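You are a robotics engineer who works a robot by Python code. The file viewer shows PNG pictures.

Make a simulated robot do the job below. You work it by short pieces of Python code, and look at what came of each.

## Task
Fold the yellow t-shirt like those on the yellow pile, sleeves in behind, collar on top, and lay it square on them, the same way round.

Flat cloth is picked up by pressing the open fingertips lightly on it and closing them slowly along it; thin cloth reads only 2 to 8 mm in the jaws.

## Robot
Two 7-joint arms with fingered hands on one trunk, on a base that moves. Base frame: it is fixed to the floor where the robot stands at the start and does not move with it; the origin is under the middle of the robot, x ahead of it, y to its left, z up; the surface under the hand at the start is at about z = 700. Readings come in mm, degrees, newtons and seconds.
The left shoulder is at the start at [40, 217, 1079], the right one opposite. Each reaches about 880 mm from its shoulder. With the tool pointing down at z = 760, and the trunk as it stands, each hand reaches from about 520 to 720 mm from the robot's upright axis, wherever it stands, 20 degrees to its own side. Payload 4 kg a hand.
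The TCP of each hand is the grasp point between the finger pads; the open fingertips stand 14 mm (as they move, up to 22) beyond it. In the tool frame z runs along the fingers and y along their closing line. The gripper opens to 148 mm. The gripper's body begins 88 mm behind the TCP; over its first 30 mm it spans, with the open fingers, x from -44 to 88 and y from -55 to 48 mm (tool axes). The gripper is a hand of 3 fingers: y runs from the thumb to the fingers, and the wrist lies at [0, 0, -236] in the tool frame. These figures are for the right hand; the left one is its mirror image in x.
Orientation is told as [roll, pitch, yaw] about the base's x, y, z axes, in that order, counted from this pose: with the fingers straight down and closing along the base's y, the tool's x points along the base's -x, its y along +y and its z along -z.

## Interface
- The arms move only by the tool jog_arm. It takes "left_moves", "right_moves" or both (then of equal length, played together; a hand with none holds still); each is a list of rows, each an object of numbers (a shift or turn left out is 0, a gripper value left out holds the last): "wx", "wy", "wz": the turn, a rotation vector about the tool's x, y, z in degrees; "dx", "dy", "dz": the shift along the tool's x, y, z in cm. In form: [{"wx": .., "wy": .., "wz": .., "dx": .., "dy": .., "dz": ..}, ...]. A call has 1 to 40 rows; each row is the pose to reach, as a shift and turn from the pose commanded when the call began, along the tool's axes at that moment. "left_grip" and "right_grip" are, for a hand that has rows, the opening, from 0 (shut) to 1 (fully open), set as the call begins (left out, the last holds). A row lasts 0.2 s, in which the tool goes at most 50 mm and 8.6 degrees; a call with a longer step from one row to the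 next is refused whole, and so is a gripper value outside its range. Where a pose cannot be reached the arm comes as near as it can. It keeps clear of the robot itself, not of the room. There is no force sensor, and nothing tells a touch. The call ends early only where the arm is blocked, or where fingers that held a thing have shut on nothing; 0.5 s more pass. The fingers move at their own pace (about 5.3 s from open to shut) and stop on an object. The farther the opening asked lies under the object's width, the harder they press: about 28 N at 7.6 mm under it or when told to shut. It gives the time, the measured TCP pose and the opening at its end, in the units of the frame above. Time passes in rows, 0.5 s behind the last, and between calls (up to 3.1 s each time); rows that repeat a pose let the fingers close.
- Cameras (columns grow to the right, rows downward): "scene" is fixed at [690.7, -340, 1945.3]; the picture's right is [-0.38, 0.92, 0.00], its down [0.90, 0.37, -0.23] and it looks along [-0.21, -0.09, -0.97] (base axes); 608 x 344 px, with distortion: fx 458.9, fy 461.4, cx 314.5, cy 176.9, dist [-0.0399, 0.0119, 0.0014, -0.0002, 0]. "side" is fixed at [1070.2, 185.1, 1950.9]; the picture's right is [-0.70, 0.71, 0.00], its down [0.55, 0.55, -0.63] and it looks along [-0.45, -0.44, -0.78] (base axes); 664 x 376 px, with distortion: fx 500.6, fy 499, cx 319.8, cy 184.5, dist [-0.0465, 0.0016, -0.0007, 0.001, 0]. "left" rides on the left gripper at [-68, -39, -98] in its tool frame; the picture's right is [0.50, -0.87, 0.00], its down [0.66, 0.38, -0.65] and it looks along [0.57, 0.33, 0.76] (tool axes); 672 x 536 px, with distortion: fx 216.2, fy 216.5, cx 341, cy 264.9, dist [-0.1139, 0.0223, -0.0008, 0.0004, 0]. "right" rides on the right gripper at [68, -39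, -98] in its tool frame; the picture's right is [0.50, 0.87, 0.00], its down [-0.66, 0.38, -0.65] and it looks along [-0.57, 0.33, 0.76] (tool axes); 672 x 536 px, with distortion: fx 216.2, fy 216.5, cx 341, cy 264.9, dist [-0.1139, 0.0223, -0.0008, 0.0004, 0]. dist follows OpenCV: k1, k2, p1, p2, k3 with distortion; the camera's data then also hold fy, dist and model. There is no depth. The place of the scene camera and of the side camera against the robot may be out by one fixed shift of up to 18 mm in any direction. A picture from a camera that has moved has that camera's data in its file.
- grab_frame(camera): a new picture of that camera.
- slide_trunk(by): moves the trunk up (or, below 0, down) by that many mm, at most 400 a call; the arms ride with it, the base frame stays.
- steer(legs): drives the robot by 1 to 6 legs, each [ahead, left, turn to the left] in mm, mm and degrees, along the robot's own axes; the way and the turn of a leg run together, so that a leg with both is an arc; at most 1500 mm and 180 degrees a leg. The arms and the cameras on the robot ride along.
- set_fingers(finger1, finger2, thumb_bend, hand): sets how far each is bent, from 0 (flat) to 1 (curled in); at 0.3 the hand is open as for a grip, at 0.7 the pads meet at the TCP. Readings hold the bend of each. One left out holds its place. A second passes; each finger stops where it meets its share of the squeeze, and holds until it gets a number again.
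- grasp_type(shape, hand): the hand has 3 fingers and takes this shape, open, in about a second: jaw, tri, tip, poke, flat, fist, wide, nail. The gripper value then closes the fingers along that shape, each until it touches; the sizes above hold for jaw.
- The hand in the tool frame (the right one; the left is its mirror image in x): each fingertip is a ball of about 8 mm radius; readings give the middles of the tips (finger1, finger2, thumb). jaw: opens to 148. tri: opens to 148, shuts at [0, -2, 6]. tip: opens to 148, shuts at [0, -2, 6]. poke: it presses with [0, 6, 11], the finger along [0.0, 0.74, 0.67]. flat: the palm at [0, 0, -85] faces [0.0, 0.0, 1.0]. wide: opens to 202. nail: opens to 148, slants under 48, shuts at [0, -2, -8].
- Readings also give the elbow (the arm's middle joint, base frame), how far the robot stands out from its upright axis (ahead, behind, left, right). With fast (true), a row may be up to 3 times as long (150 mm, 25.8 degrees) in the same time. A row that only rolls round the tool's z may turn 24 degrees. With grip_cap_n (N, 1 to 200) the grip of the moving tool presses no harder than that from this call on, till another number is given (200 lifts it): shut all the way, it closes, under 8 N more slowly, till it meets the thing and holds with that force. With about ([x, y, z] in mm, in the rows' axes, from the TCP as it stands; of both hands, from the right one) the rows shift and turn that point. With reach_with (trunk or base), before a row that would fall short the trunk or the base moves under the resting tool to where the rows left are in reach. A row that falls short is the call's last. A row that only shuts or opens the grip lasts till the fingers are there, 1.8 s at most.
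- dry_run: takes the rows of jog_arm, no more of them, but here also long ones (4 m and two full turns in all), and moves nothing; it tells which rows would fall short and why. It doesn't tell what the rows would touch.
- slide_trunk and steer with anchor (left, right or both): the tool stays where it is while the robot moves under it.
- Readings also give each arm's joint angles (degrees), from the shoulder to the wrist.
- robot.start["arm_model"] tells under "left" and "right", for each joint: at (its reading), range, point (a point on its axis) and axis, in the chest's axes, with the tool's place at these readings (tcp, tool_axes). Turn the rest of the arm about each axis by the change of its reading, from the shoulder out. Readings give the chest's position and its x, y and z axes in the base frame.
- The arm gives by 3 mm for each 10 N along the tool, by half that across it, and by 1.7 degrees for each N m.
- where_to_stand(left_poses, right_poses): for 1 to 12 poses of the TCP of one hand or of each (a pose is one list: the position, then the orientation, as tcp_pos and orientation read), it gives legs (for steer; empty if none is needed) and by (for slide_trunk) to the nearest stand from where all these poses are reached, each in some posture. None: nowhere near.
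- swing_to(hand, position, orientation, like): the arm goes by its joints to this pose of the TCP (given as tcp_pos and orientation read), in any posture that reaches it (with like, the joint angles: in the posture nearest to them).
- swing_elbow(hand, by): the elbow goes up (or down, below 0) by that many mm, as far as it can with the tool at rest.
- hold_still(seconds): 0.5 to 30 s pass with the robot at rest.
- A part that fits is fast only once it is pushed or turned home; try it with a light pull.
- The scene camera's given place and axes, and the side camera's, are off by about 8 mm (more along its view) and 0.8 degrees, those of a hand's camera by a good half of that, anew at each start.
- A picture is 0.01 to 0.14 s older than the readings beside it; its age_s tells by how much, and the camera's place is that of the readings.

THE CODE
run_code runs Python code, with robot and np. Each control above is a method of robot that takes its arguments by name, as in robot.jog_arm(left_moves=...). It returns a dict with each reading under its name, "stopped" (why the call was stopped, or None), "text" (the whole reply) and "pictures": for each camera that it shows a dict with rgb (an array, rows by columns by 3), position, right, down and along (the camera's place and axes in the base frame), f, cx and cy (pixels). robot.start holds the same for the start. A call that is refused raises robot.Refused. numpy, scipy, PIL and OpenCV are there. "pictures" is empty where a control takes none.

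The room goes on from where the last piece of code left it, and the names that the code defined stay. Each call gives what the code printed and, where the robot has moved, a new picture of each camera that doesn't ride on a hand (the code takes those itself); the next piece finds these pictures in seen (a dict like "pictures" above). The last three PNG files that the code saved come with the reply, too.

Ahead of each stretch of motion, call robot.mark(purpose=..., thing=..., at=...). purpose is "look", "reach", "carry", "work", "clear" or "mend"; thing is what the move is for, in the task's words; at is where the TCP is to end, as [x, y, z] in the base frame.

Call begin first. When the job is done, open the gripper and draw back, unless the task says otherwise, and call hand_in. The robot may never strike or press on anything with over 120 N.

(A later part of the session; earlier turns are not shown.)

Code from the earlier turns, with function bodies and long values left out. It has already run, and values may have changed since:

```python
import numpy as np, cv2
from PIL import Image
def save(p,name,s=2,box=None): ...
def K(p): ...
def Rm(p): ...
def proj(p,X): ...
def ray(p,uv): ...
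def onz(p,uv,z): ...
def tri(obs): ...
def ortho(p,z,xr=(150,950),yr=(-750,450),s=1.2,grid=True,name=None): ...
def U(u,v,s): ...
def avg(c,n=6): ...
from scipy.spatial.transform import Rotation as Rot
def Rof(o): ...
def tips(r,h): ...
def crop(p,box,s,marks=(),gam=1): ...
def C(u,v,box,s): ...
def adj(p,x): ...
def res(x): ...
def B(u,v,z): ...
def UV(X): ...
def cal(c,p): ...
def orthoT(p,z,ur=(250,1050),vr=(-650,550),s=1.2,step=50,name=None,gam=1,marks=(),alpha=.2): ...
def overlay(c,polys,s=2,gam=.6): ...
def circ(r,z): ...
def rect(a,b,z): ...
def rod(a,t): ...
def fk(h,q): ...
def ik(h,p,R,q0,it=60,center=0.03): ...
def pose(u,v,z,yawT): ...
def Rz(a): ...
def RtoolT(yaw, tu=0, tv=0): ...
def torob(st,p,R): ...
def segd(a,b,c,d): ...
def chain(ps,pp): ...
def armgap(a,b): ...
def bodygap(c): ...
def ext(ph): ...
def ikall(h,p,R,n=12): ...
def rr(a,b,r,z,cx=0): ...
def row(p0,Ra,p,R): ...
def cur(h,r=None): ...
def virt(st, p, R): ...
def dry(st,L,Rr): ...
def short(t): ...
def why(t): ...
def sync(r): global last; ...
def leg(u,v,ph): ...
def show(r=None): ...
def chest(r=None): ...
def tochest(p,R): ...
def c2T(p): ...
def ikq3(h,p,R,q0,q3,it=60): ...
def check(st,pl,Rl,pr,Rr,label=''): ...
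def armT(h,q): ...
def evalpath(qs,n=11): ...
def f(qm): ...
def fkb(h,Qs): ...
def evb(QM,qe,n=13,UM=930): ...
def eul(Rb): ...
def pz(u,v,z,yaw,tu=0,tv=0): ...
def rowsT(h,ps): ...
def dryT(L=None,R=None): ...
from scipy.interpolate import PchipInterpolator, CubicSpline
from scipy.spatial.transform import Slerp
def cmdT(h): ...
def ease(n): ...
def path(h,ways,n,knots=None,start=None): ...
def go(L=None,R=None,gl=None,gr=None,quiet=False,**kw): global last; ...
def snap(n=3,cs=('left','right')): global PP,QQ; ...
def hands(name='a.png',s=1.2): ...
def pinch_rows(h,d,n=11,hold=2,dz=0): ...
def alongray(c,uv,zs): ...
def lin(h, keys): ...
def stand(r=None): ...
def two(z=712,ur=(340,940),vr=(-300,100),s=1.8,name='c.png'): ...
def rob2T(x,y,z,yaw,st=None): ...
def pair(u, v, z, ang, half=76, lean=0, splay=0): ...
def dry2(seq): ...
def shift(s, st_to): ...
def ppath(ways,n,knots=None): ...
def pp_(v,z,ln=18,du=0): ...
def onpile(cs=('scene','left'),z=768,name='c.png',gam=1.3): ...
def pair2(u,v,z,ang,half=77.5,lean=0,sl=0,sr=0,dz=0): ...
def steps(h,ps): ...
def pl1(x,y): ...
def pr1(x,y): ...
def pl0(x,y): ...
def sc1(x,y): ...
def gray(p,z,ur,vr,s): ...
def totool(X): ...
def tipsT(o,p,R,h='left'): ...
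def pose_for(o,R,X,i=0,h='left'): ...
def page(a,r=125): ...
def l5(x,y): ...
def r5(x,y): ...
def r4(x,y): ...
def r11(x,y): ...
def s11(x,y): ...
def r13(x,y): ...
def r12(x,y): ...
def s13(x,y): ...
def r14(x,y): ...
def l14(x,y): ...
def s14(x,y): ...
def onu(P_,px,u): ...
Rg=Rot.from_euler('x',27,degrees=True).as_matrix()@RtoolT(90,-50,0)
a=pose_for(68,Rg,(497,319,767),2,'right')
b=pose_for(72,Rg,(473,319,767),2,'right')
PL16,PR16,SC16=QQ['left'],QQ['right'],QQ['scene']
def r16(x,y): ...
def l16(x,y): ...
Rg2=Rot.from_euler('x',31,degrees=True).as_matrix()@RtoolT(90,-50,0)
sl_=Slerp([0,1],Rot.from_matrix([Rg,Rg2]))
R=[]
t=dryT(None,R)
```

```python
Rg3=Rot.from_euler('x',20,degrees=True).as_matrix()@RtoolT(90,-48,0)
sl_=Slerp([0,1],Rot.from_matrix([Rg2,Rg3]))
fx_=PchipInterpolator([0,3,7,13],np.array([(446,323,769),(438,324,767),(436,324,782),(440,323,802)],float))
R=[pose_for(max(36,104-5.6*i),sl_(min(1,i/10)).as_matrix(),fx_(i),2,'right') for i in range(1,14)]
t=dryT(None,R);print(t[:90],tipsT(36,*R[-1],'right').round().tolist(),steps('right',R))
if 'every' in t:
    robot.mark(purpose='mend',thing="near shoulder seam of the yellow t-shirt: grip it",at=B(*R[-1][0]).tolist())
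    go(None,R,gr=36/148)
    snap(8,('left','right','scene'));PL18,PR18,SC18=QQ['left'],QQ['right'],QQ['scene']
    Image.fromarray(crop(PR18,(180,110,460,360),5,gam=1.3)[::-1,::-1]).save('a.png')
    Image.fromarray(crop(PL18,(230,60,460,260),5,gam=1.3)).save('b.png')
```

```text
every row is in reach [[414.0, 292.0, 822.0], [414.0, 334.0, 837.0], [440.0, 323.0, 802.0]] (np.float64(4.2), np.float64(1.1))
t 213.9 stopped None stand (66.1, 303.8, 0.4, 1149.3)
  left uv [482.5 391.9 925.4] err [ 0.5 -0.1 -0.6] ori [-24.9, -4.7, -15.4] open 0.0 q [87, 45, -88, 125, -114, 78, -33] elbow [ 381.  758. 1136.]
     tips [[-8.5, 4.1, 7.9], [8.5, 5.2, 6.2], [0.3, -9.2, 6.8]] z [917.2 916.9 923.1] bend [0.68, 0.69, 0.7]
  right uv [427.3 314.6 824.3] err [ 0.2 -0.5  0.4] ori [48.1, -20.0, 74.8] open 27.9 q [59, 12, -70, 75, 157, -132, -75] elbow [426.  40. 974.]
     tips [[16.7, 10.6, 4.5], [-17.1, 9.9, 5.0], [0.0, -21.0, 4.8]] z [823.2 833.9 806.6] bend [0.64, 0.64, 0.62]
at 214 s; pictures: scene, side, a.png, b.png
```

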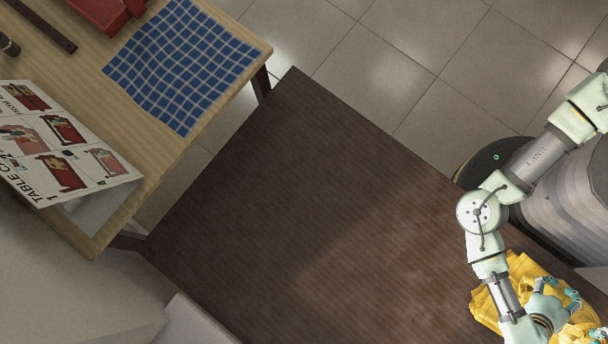

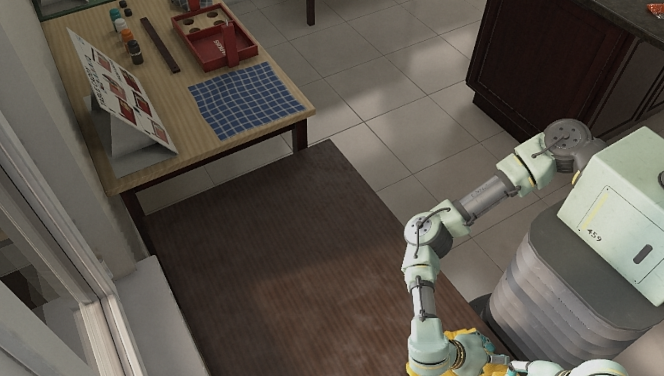

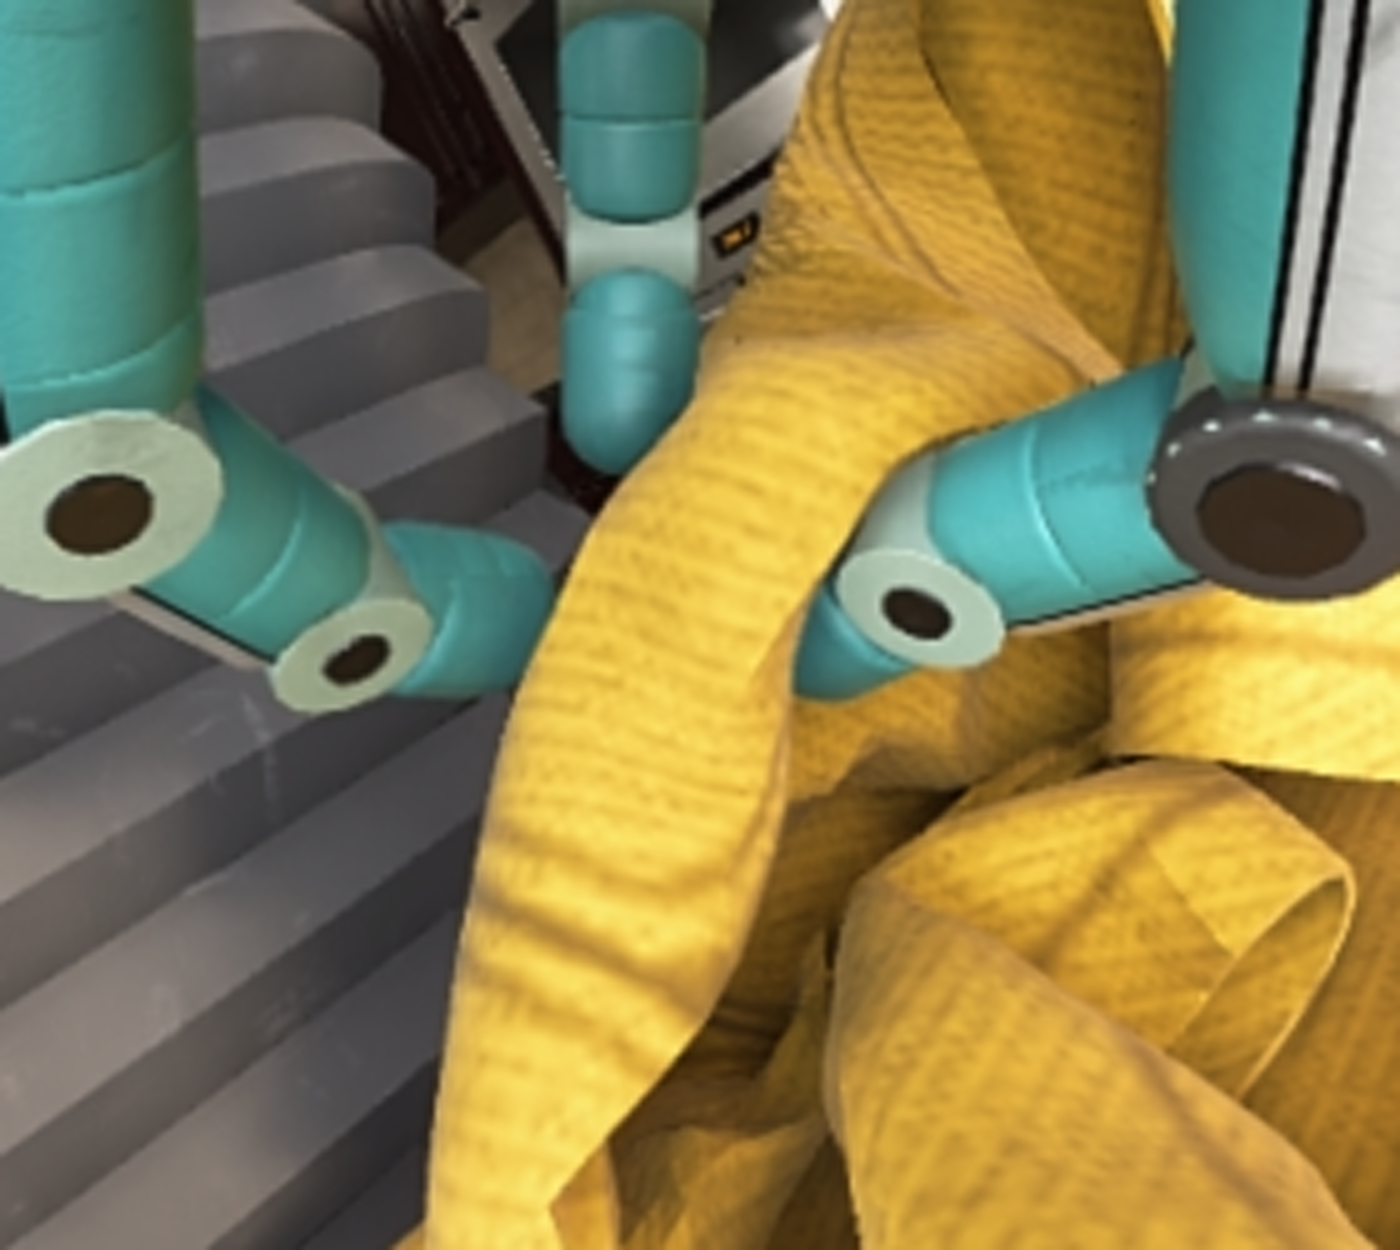

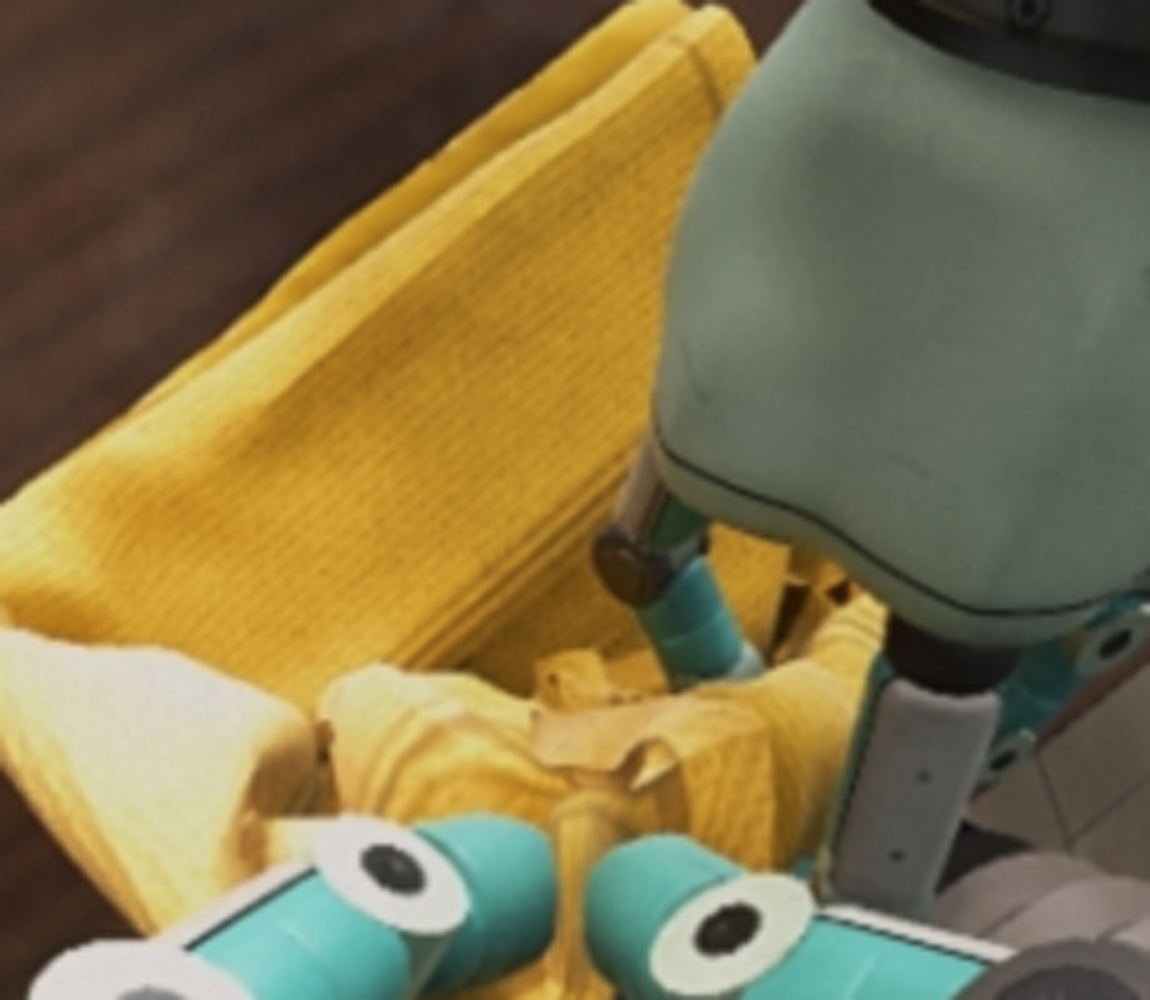

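```python
p,R_=cmdT('right')
R=[(p+np.array([2,0,-2])*min(1,(i+1)/5),R_) for i in range(7)]
go(None,R,gr=0)
snap(6,('left','right'));Image.fromarray(crop(PP['right'],(180,110,460,360),5,gam=1.3)[::-1,::-1]).save('a.png')
def Rr_(yaw,tu,tv): return Rot.from_euler('x',tv,degrees=True).as_matrix()@RtoolT(yaw,tu,0)
R=lin('right',[(8,(np.array([422,300,824.]),Rr_(55,-20,32))),(15,(np.array([412,272,815.]),Rr_(25,0,38))),(23,(np.array([407,253,792.]),Rr_(12,5,42)))])
L=lin('left',[(8,pz(476,365,908,0,3,-24)),(15,pz(497,305,868,0,-4,-20)),(19,pz(532,268,830,0,-10,-18)),(23,pz(552,250,795,0,-14,-16))])
print(dryT(L,R),steps('left',L),steps('right',R),[round(np.linalg.norm(a[0]-b[0])) for a,b in zip(L,R)])
```

```text
t 215.7 stopped None stand (66.1, 303.8, 0.4, 1149.3)
  left uv [482.5 391.9 925.4] err [ 0.5 -0.1 -0.6] ori [-24.9, -4.7, -15.4] open 0.0 q [87, 45, -88, 125, -114, 78, -33] elbow [ 381.  758. 1136.]
     tips [[-8.5, 4.1, 7.9], [8.5, 5.2, 6.2], [0.3, -9.2, 6.8]] z [917.2 916.9 923.1] bend [0.68, 0.69, 0.7]
  right uv [428.9 314.6 822.1] err [-0.2 -0.4  0.2] ori [48.2, -20.1, 74.8] open 18.9 q [59, 12, -70, 74, 156, -132, -76] elbow [426.  42. 974.]
     tips [[3.7, 4.3, 0.3], [-5.9, 4.5, 0.4], [0.0, -11.2, 1.8]] z [823.7 827.  813.1] bend [0.72, 0.72, 0.65]
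every row is in reach (np.float64(17.3), np.float64(1.6)) (np.float64(5.1), np.float64(5.1)) [138, 136, 134, 131, 128, 125, 122, 119, 116, 113, 111, 109, 107, 106, 105, 107, 112, 119, 126, 131, 137, 141, 145]
at 216 s; pictures: scene, side, a.png
```

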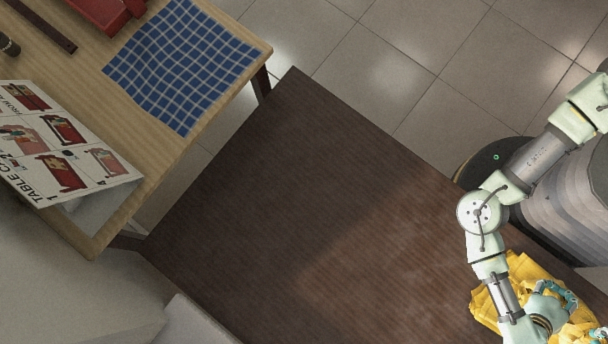

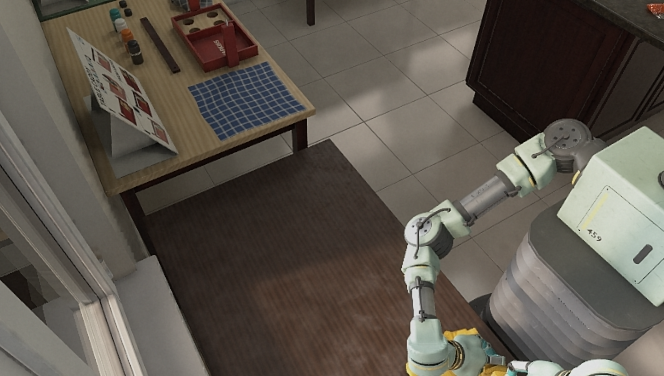

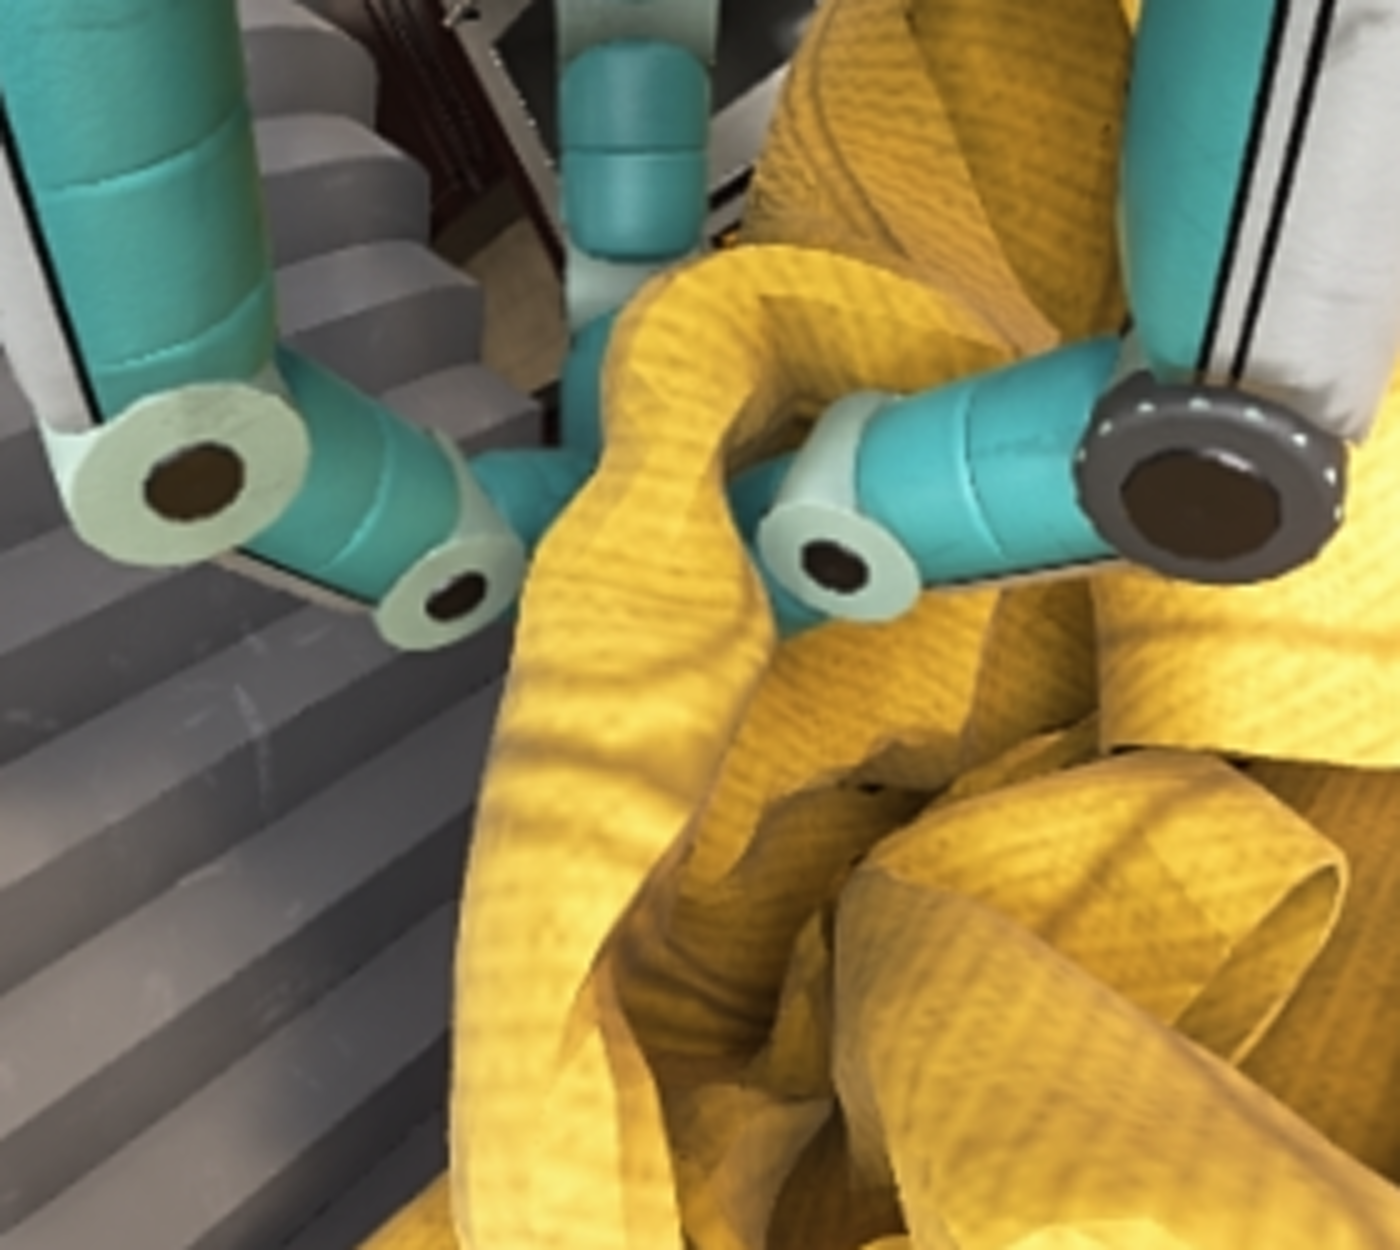

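```python
robot.mark(purpose='mend',thing="yellow t-shirt's collar half: lay it forward, square on the pile",at=B(407,253,775).tolist())
go(L,R)
snap(8,('left','right','scene','side'));PL19,PR19,SC19=QQ['left'],QQ['right'],QQ['scene']
save(PP['right'],'a.png',2);save(PP['left'],'b.png',2)
Image.fromarray(np.hstack([orthoT(QQ[c],775,(340,630),(150,460),2.5,20,gam=1.3,alpha=.1) for c in ('scene','side')])).save('c.png')
```

```text
t 221.7 stopped None stand (65.6, 301.7, 0.4, 1149.0)
  left uv [552.2 248.4 795.2] err [ 0.2 -1.6  0.2] ori [-16.1, 13.7, -15.3] open 0.0 q [78, 9, -96, 73, -104, 84, -52] elbow [ 460.  550. 1072.]
     tips [[-8.5, 4.1, 7.9], [8.5, 5.2, 6.2], [0.3, -9.2, 6.8]] z [784.7 790.  791.4] bend [0.68, 0.69, 0.7]
  right uv [407.2 252.6 791.6] err [ 0.2 -0.4 -0.4] ori [40.9, -12.0, -9.6] open 18.5 q [23, 40, -45, 131, 85, -83, -13] elbow [ 243. -133.  890.]
     tips [[5.7, 3.7, -0.4], [-5.9, 4.5, 0.4], [-0.3, -12.0, 3.3]] z [793.1 795.4 781.5] bend [0.72, 0.72, 0.65]
at 222 s; pictures: scene, side, a.png, b.png, c.png
```

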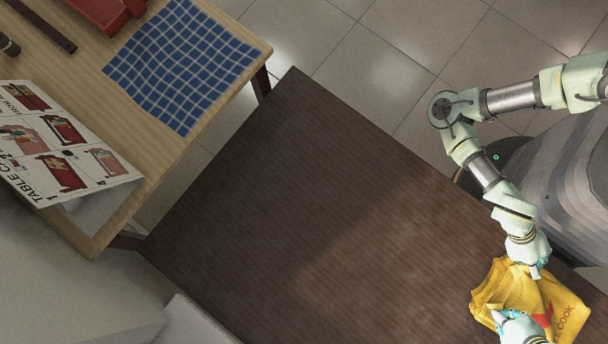

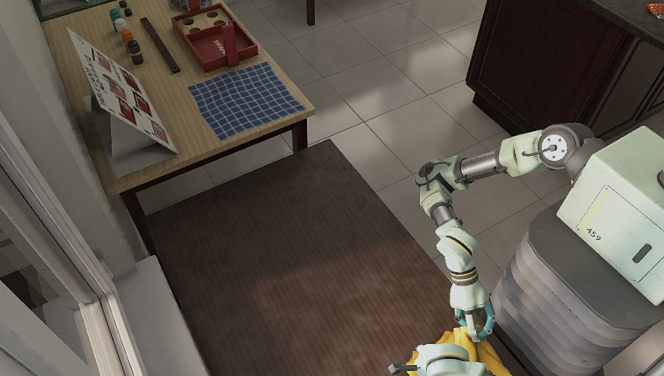

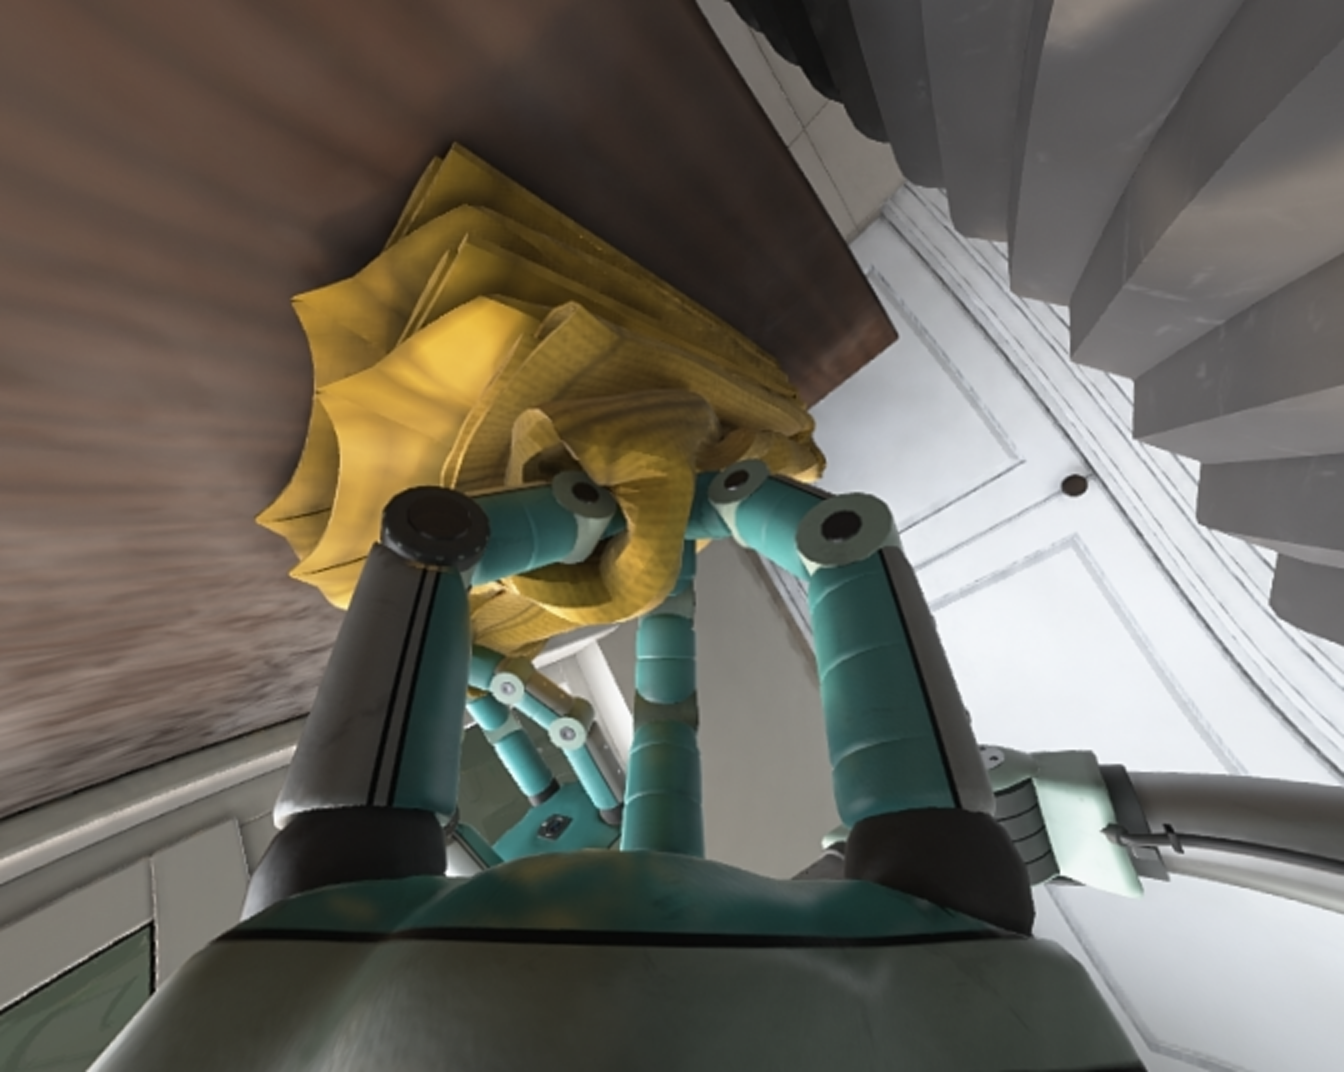

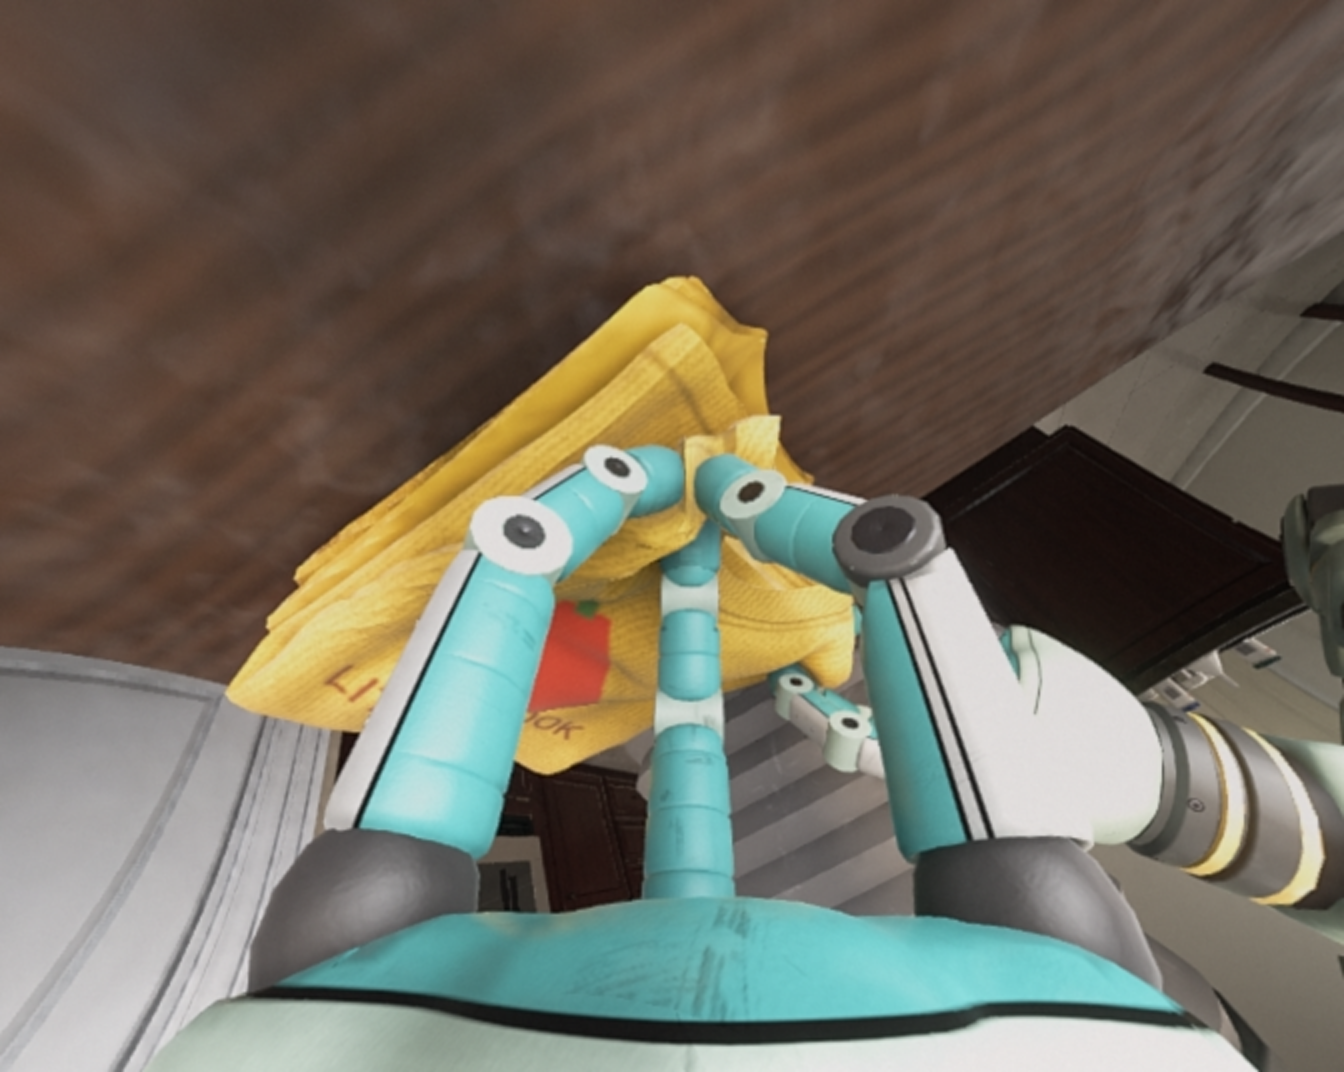

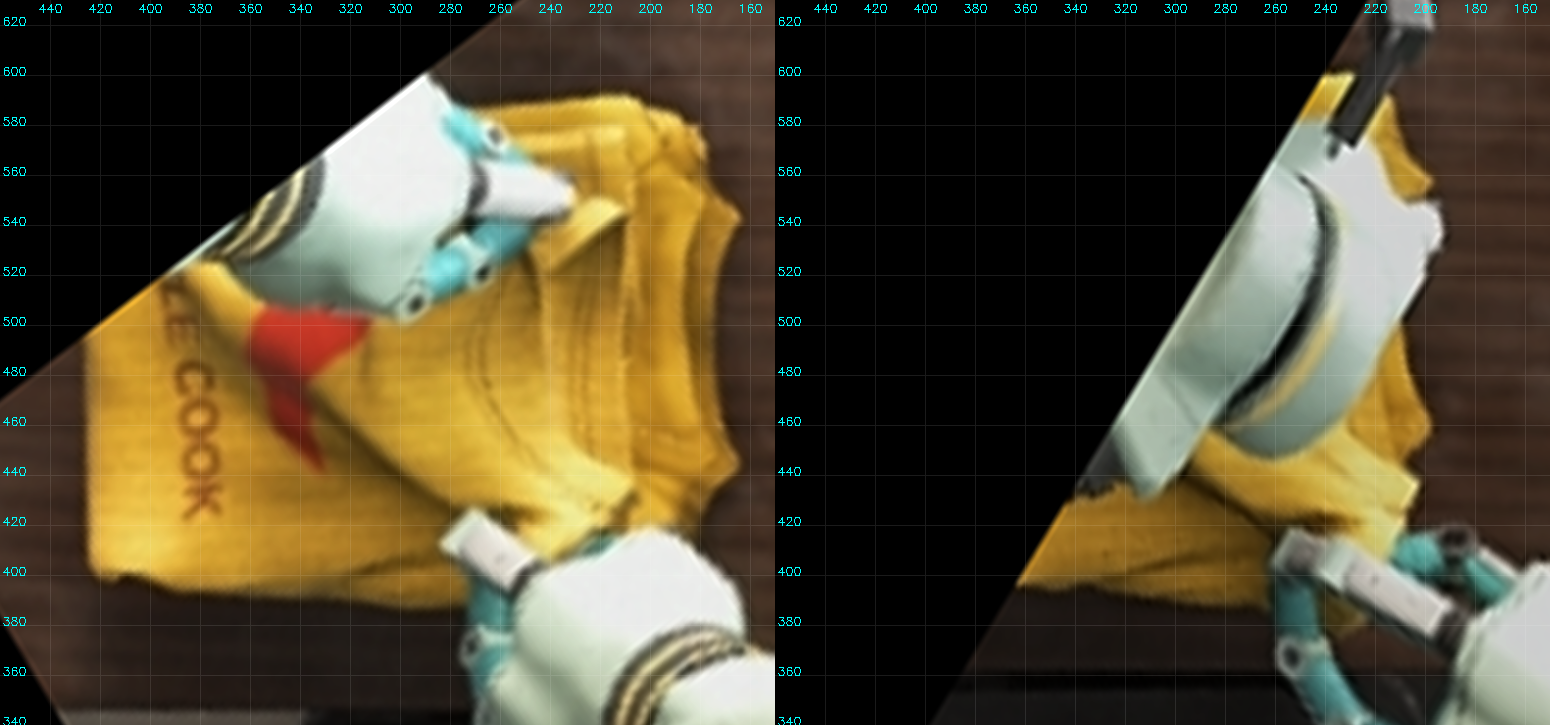

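```python
L=path('left',[pz(556,244,773,0,-16,-14)],7)
R=path('right',[(np.array([405,248,785.]),Rr_(10,5,44))],7)
t=dryT(L,R);print(t)
if 'every' in t:
    go(L,R)
    snap(8,('left','right','scene'));PL20,PR20,SC20=QQ['left'],QQ['right'],QQ['scene']
    Image.fromarray(crop(PR20,(120,60,440,340),4,gam=.8)[::-1,::-1]).save('a.png');Image.fromarray(crop(PL20,(100,130,450,400),4,gam=1.4)).save('b.png')
    Image.fromarray(orthoT(SC20,770,(340,630),(150,460),3,20,gam=1.3,alpha=.1)).save('c.png')
```

```text
every row is in reach
t 223.8 stopped None stand (65.6, 301.5, 0.4, 1149.0)
  left uv [556.1 242.4 772.7] err [ 0.1 -1.6 -0.3] ori [-14.1, 16.0, -15.4] open 0.0 q [77, 5, -97, 65, -102, 86, -57] elbow [ 459.  524. 1062.]
     tips [[-8.5, 4.1, 7.9], [8.5, 5.2, 6.2], [0.3, -9.2, 6.8]] z [762.  768.  768.6] bend [0.68, 0.69, 0.7]
  right uv [405.5 247.8 784.8] err [ 0.5 -0.2 -0.2] ori [43.0, -10.6, -11.5] open 18.5 q [20, 42, -44, 130, 85, -80, -15] elbow [ 230. -139.  888.]
     tips [[5.7, 3.7, -0.4], [-5.9, 4.5, 0.4], [-0.3, -12.0, 3.3]] z [786.5 788.6 774.4] bend [0.72, 0.72, 0.65]
at 229 s; pictures: scene, side, a.png, b.png, c.png
```

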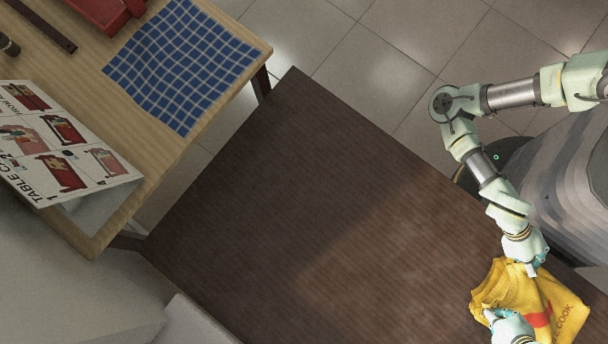

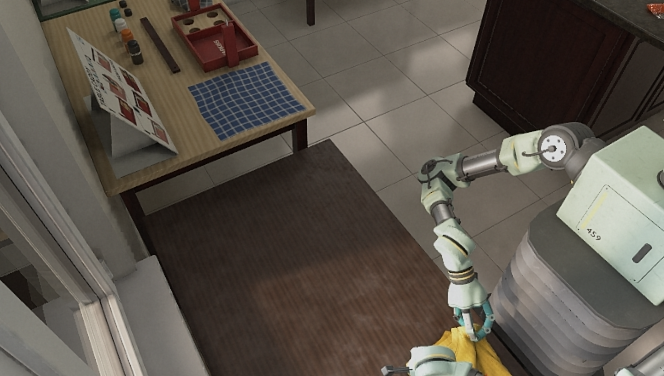

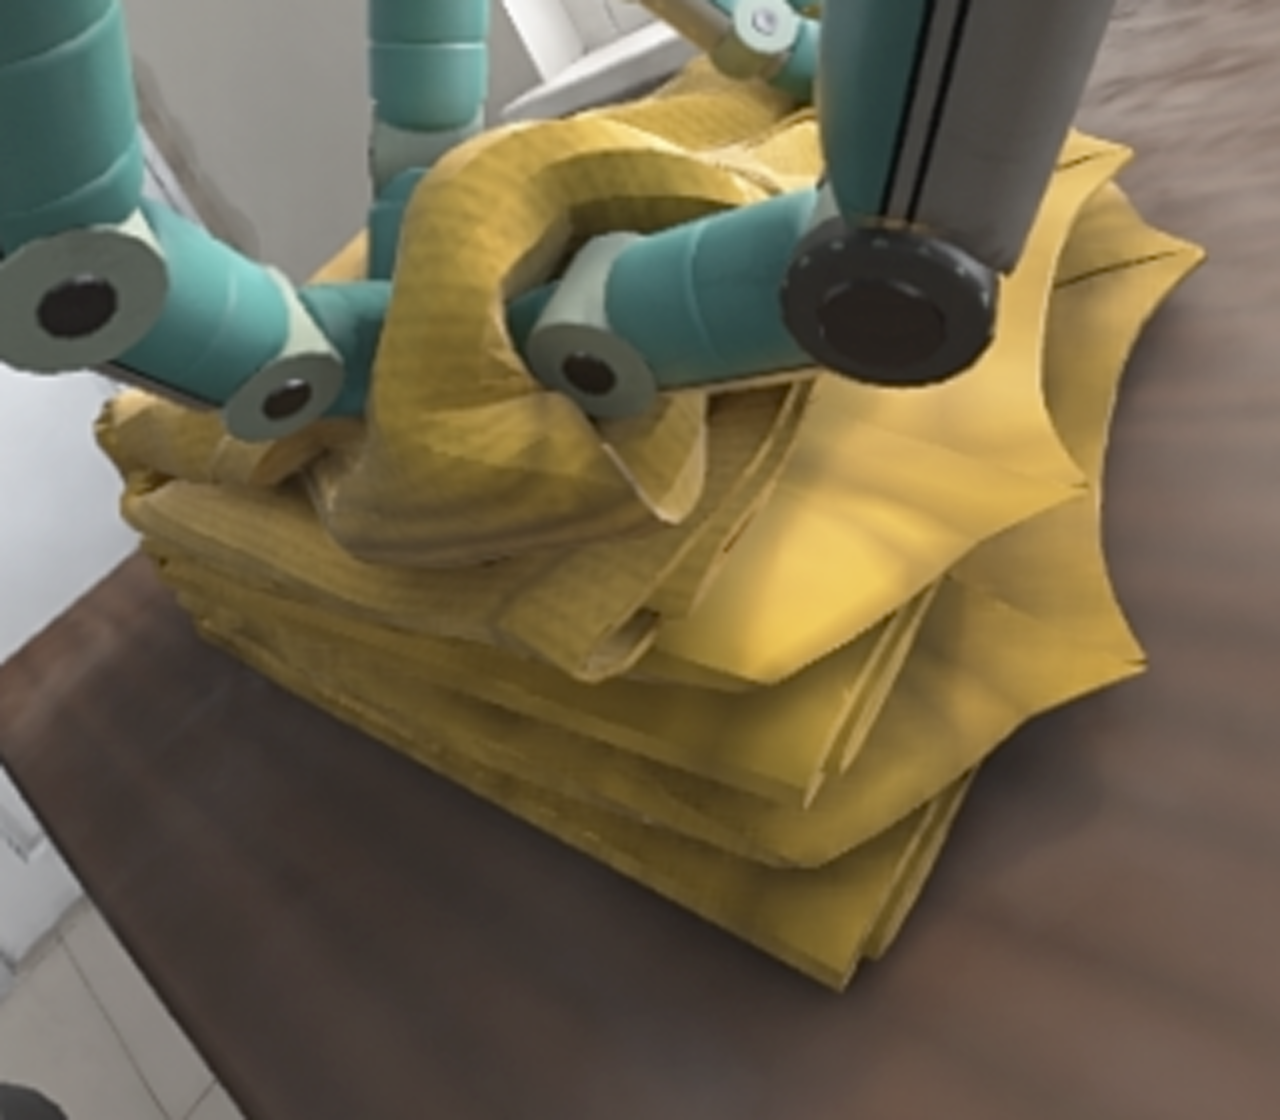

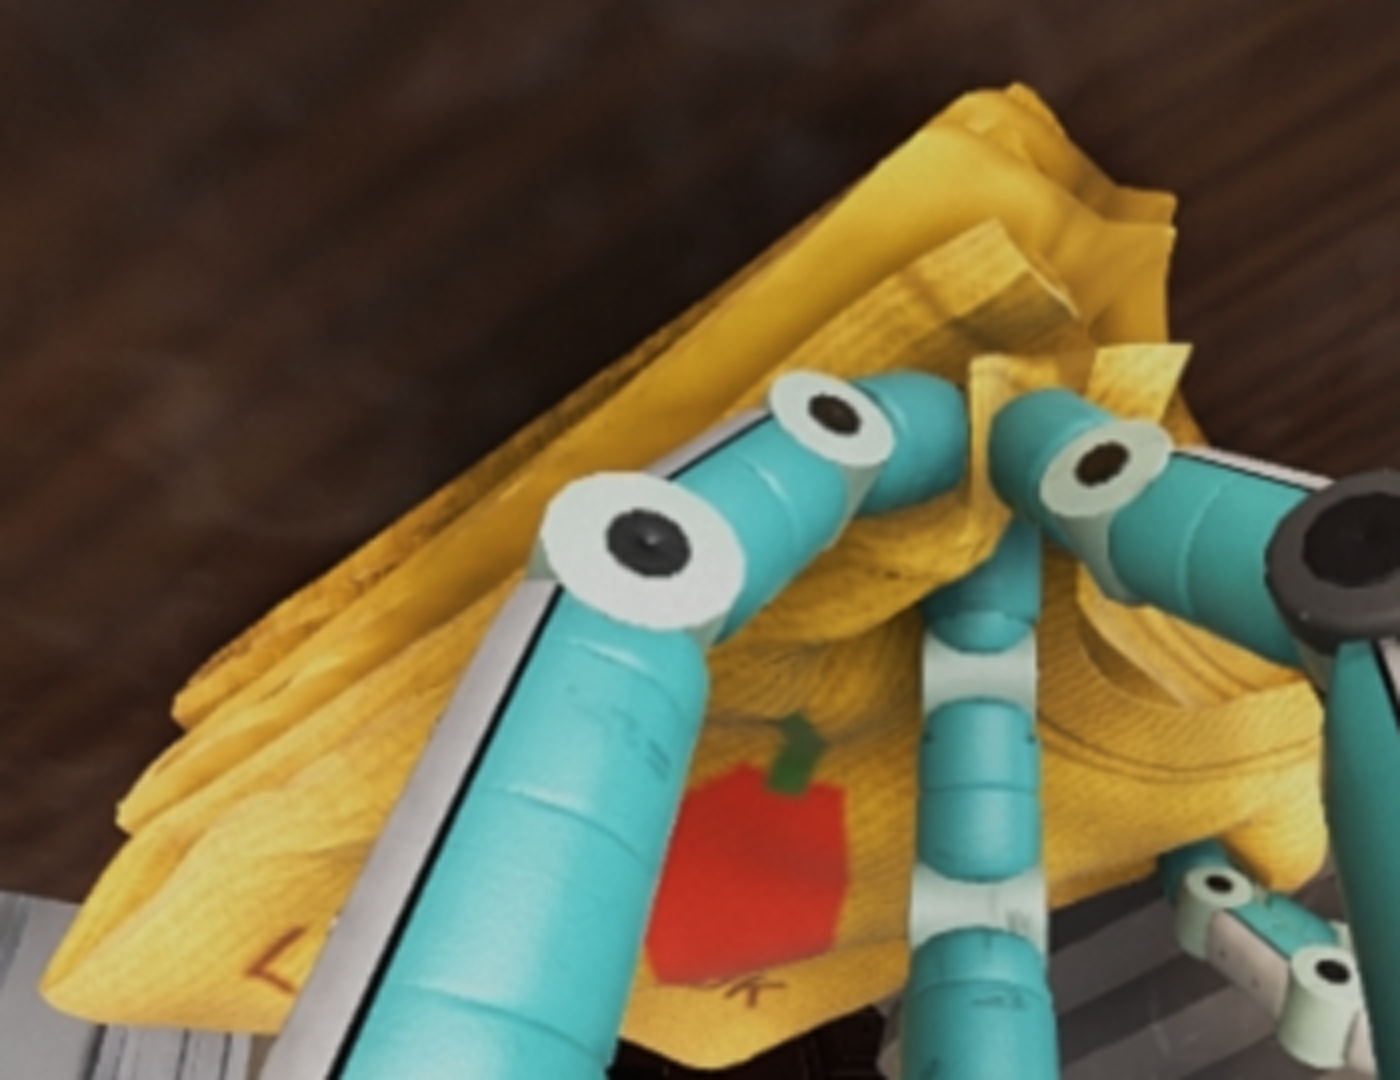

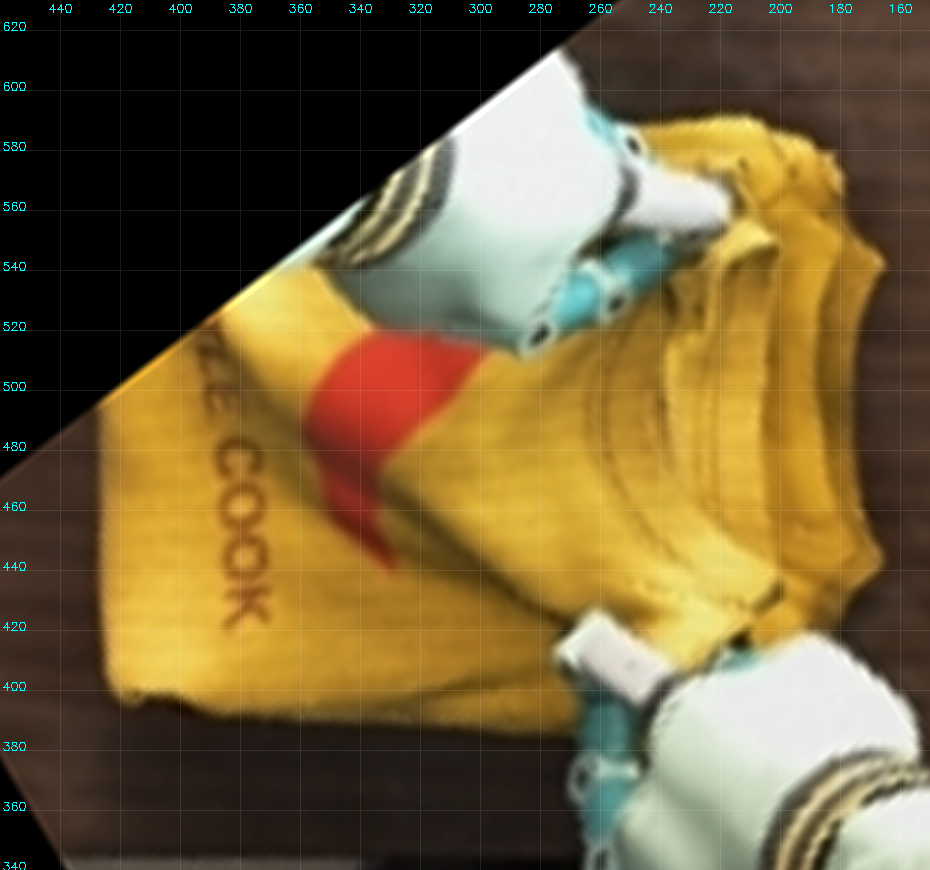

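```python
Rl0=cmdT('left')[1];Rl1=RtoolT(0,-4,-14);sl_=Slerp([0,1],Rot.from_matrix([Rl0,Rl1]))
f2=tipsT(0,*cmdT('left'))[1];print(f2)
fx_=PchipInterpolator([0,3,10,13,19],np.array([f2,f2+[3,0,2],(578,246,772),(582,244,785),(575,250,850)],float))
L=[pose_for(min(50,5.6*i),sl_(min(1,i/5)).as_matrix(),fx_(i),1) for i in range(1,20)]
p,R_=cmdT('right')
R=lin('right',[(5,(p,R_)),(9,(p+[0,-8,4],R_)),(15,(p+[0,-58,8],R_)),(19,(p+[5,-85,35],Rr_(22,3,36)))])
t=dryT(L,R);print(t,L[-1][0],R[-1][0])
if 'every' in t:
    robot.mark(purpose='clear',thing="yellow t-shirt's shoulders",at=B(*L[-1][0]).tolist())
    go(L,R,gl=50/148,gr=42/148)
    snap(8,('left','right','scene','side'));PL21,PR21,SC21=QQ['left'],QQ['right'],QQ['scene']
    save(PP['right'],'a.png',2);save(PP['left'],'b.png',2)
    Image.fromarray(np.hstack([orthoT(QQ[c],765,(340,630),(150,460),2.5,20,gam=1.3,alpha=.1) for c in ('scene','left')])).save('c.png')
```

```text
[547.46894963 246.42965153 768.3831659 ]
every row is in reach [604.19293958 235.44165189 857.79607997] [410. 163. 820.]
t 232.9 stopped None stand (65.5, 301.3, 0.4, 1149.1)
  left uv [604.1 234.4 858.1] err [-0.1 -1.   0.3] ori [-13.9, 4.2, -15.4] open 50.0 q [87, 5, -96, 70, -106, 86, -52] elbow [ 470.  528. 1125.]
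     tips [[-29.7, 15.8, 6.5], [28.9, 15.8, 5.6], [-0.4, -32.9, 6.1]] z [845.8 851.  860. ] bend [0.56, 0.56, 0.57]
  right uv [410.1 162.7 819.5] err [ 0.1 -0.3 -0.5] ori [33.2, -15.1, 1.0] open 42.0 q [27, 55, -42, 133, 100, -85, -27] elbow [ 235. -198.  958.]
     tips [[25.9, 14.9, 5.7], [-26.3, 15.5, 5.7], [0.3, -29.2, 5.7]] z [816.  829.9 799.4] bend [0.58, 0.58, 0.59]
at 233 s; pictures: scene, side, a.png, b.png, c.png
```

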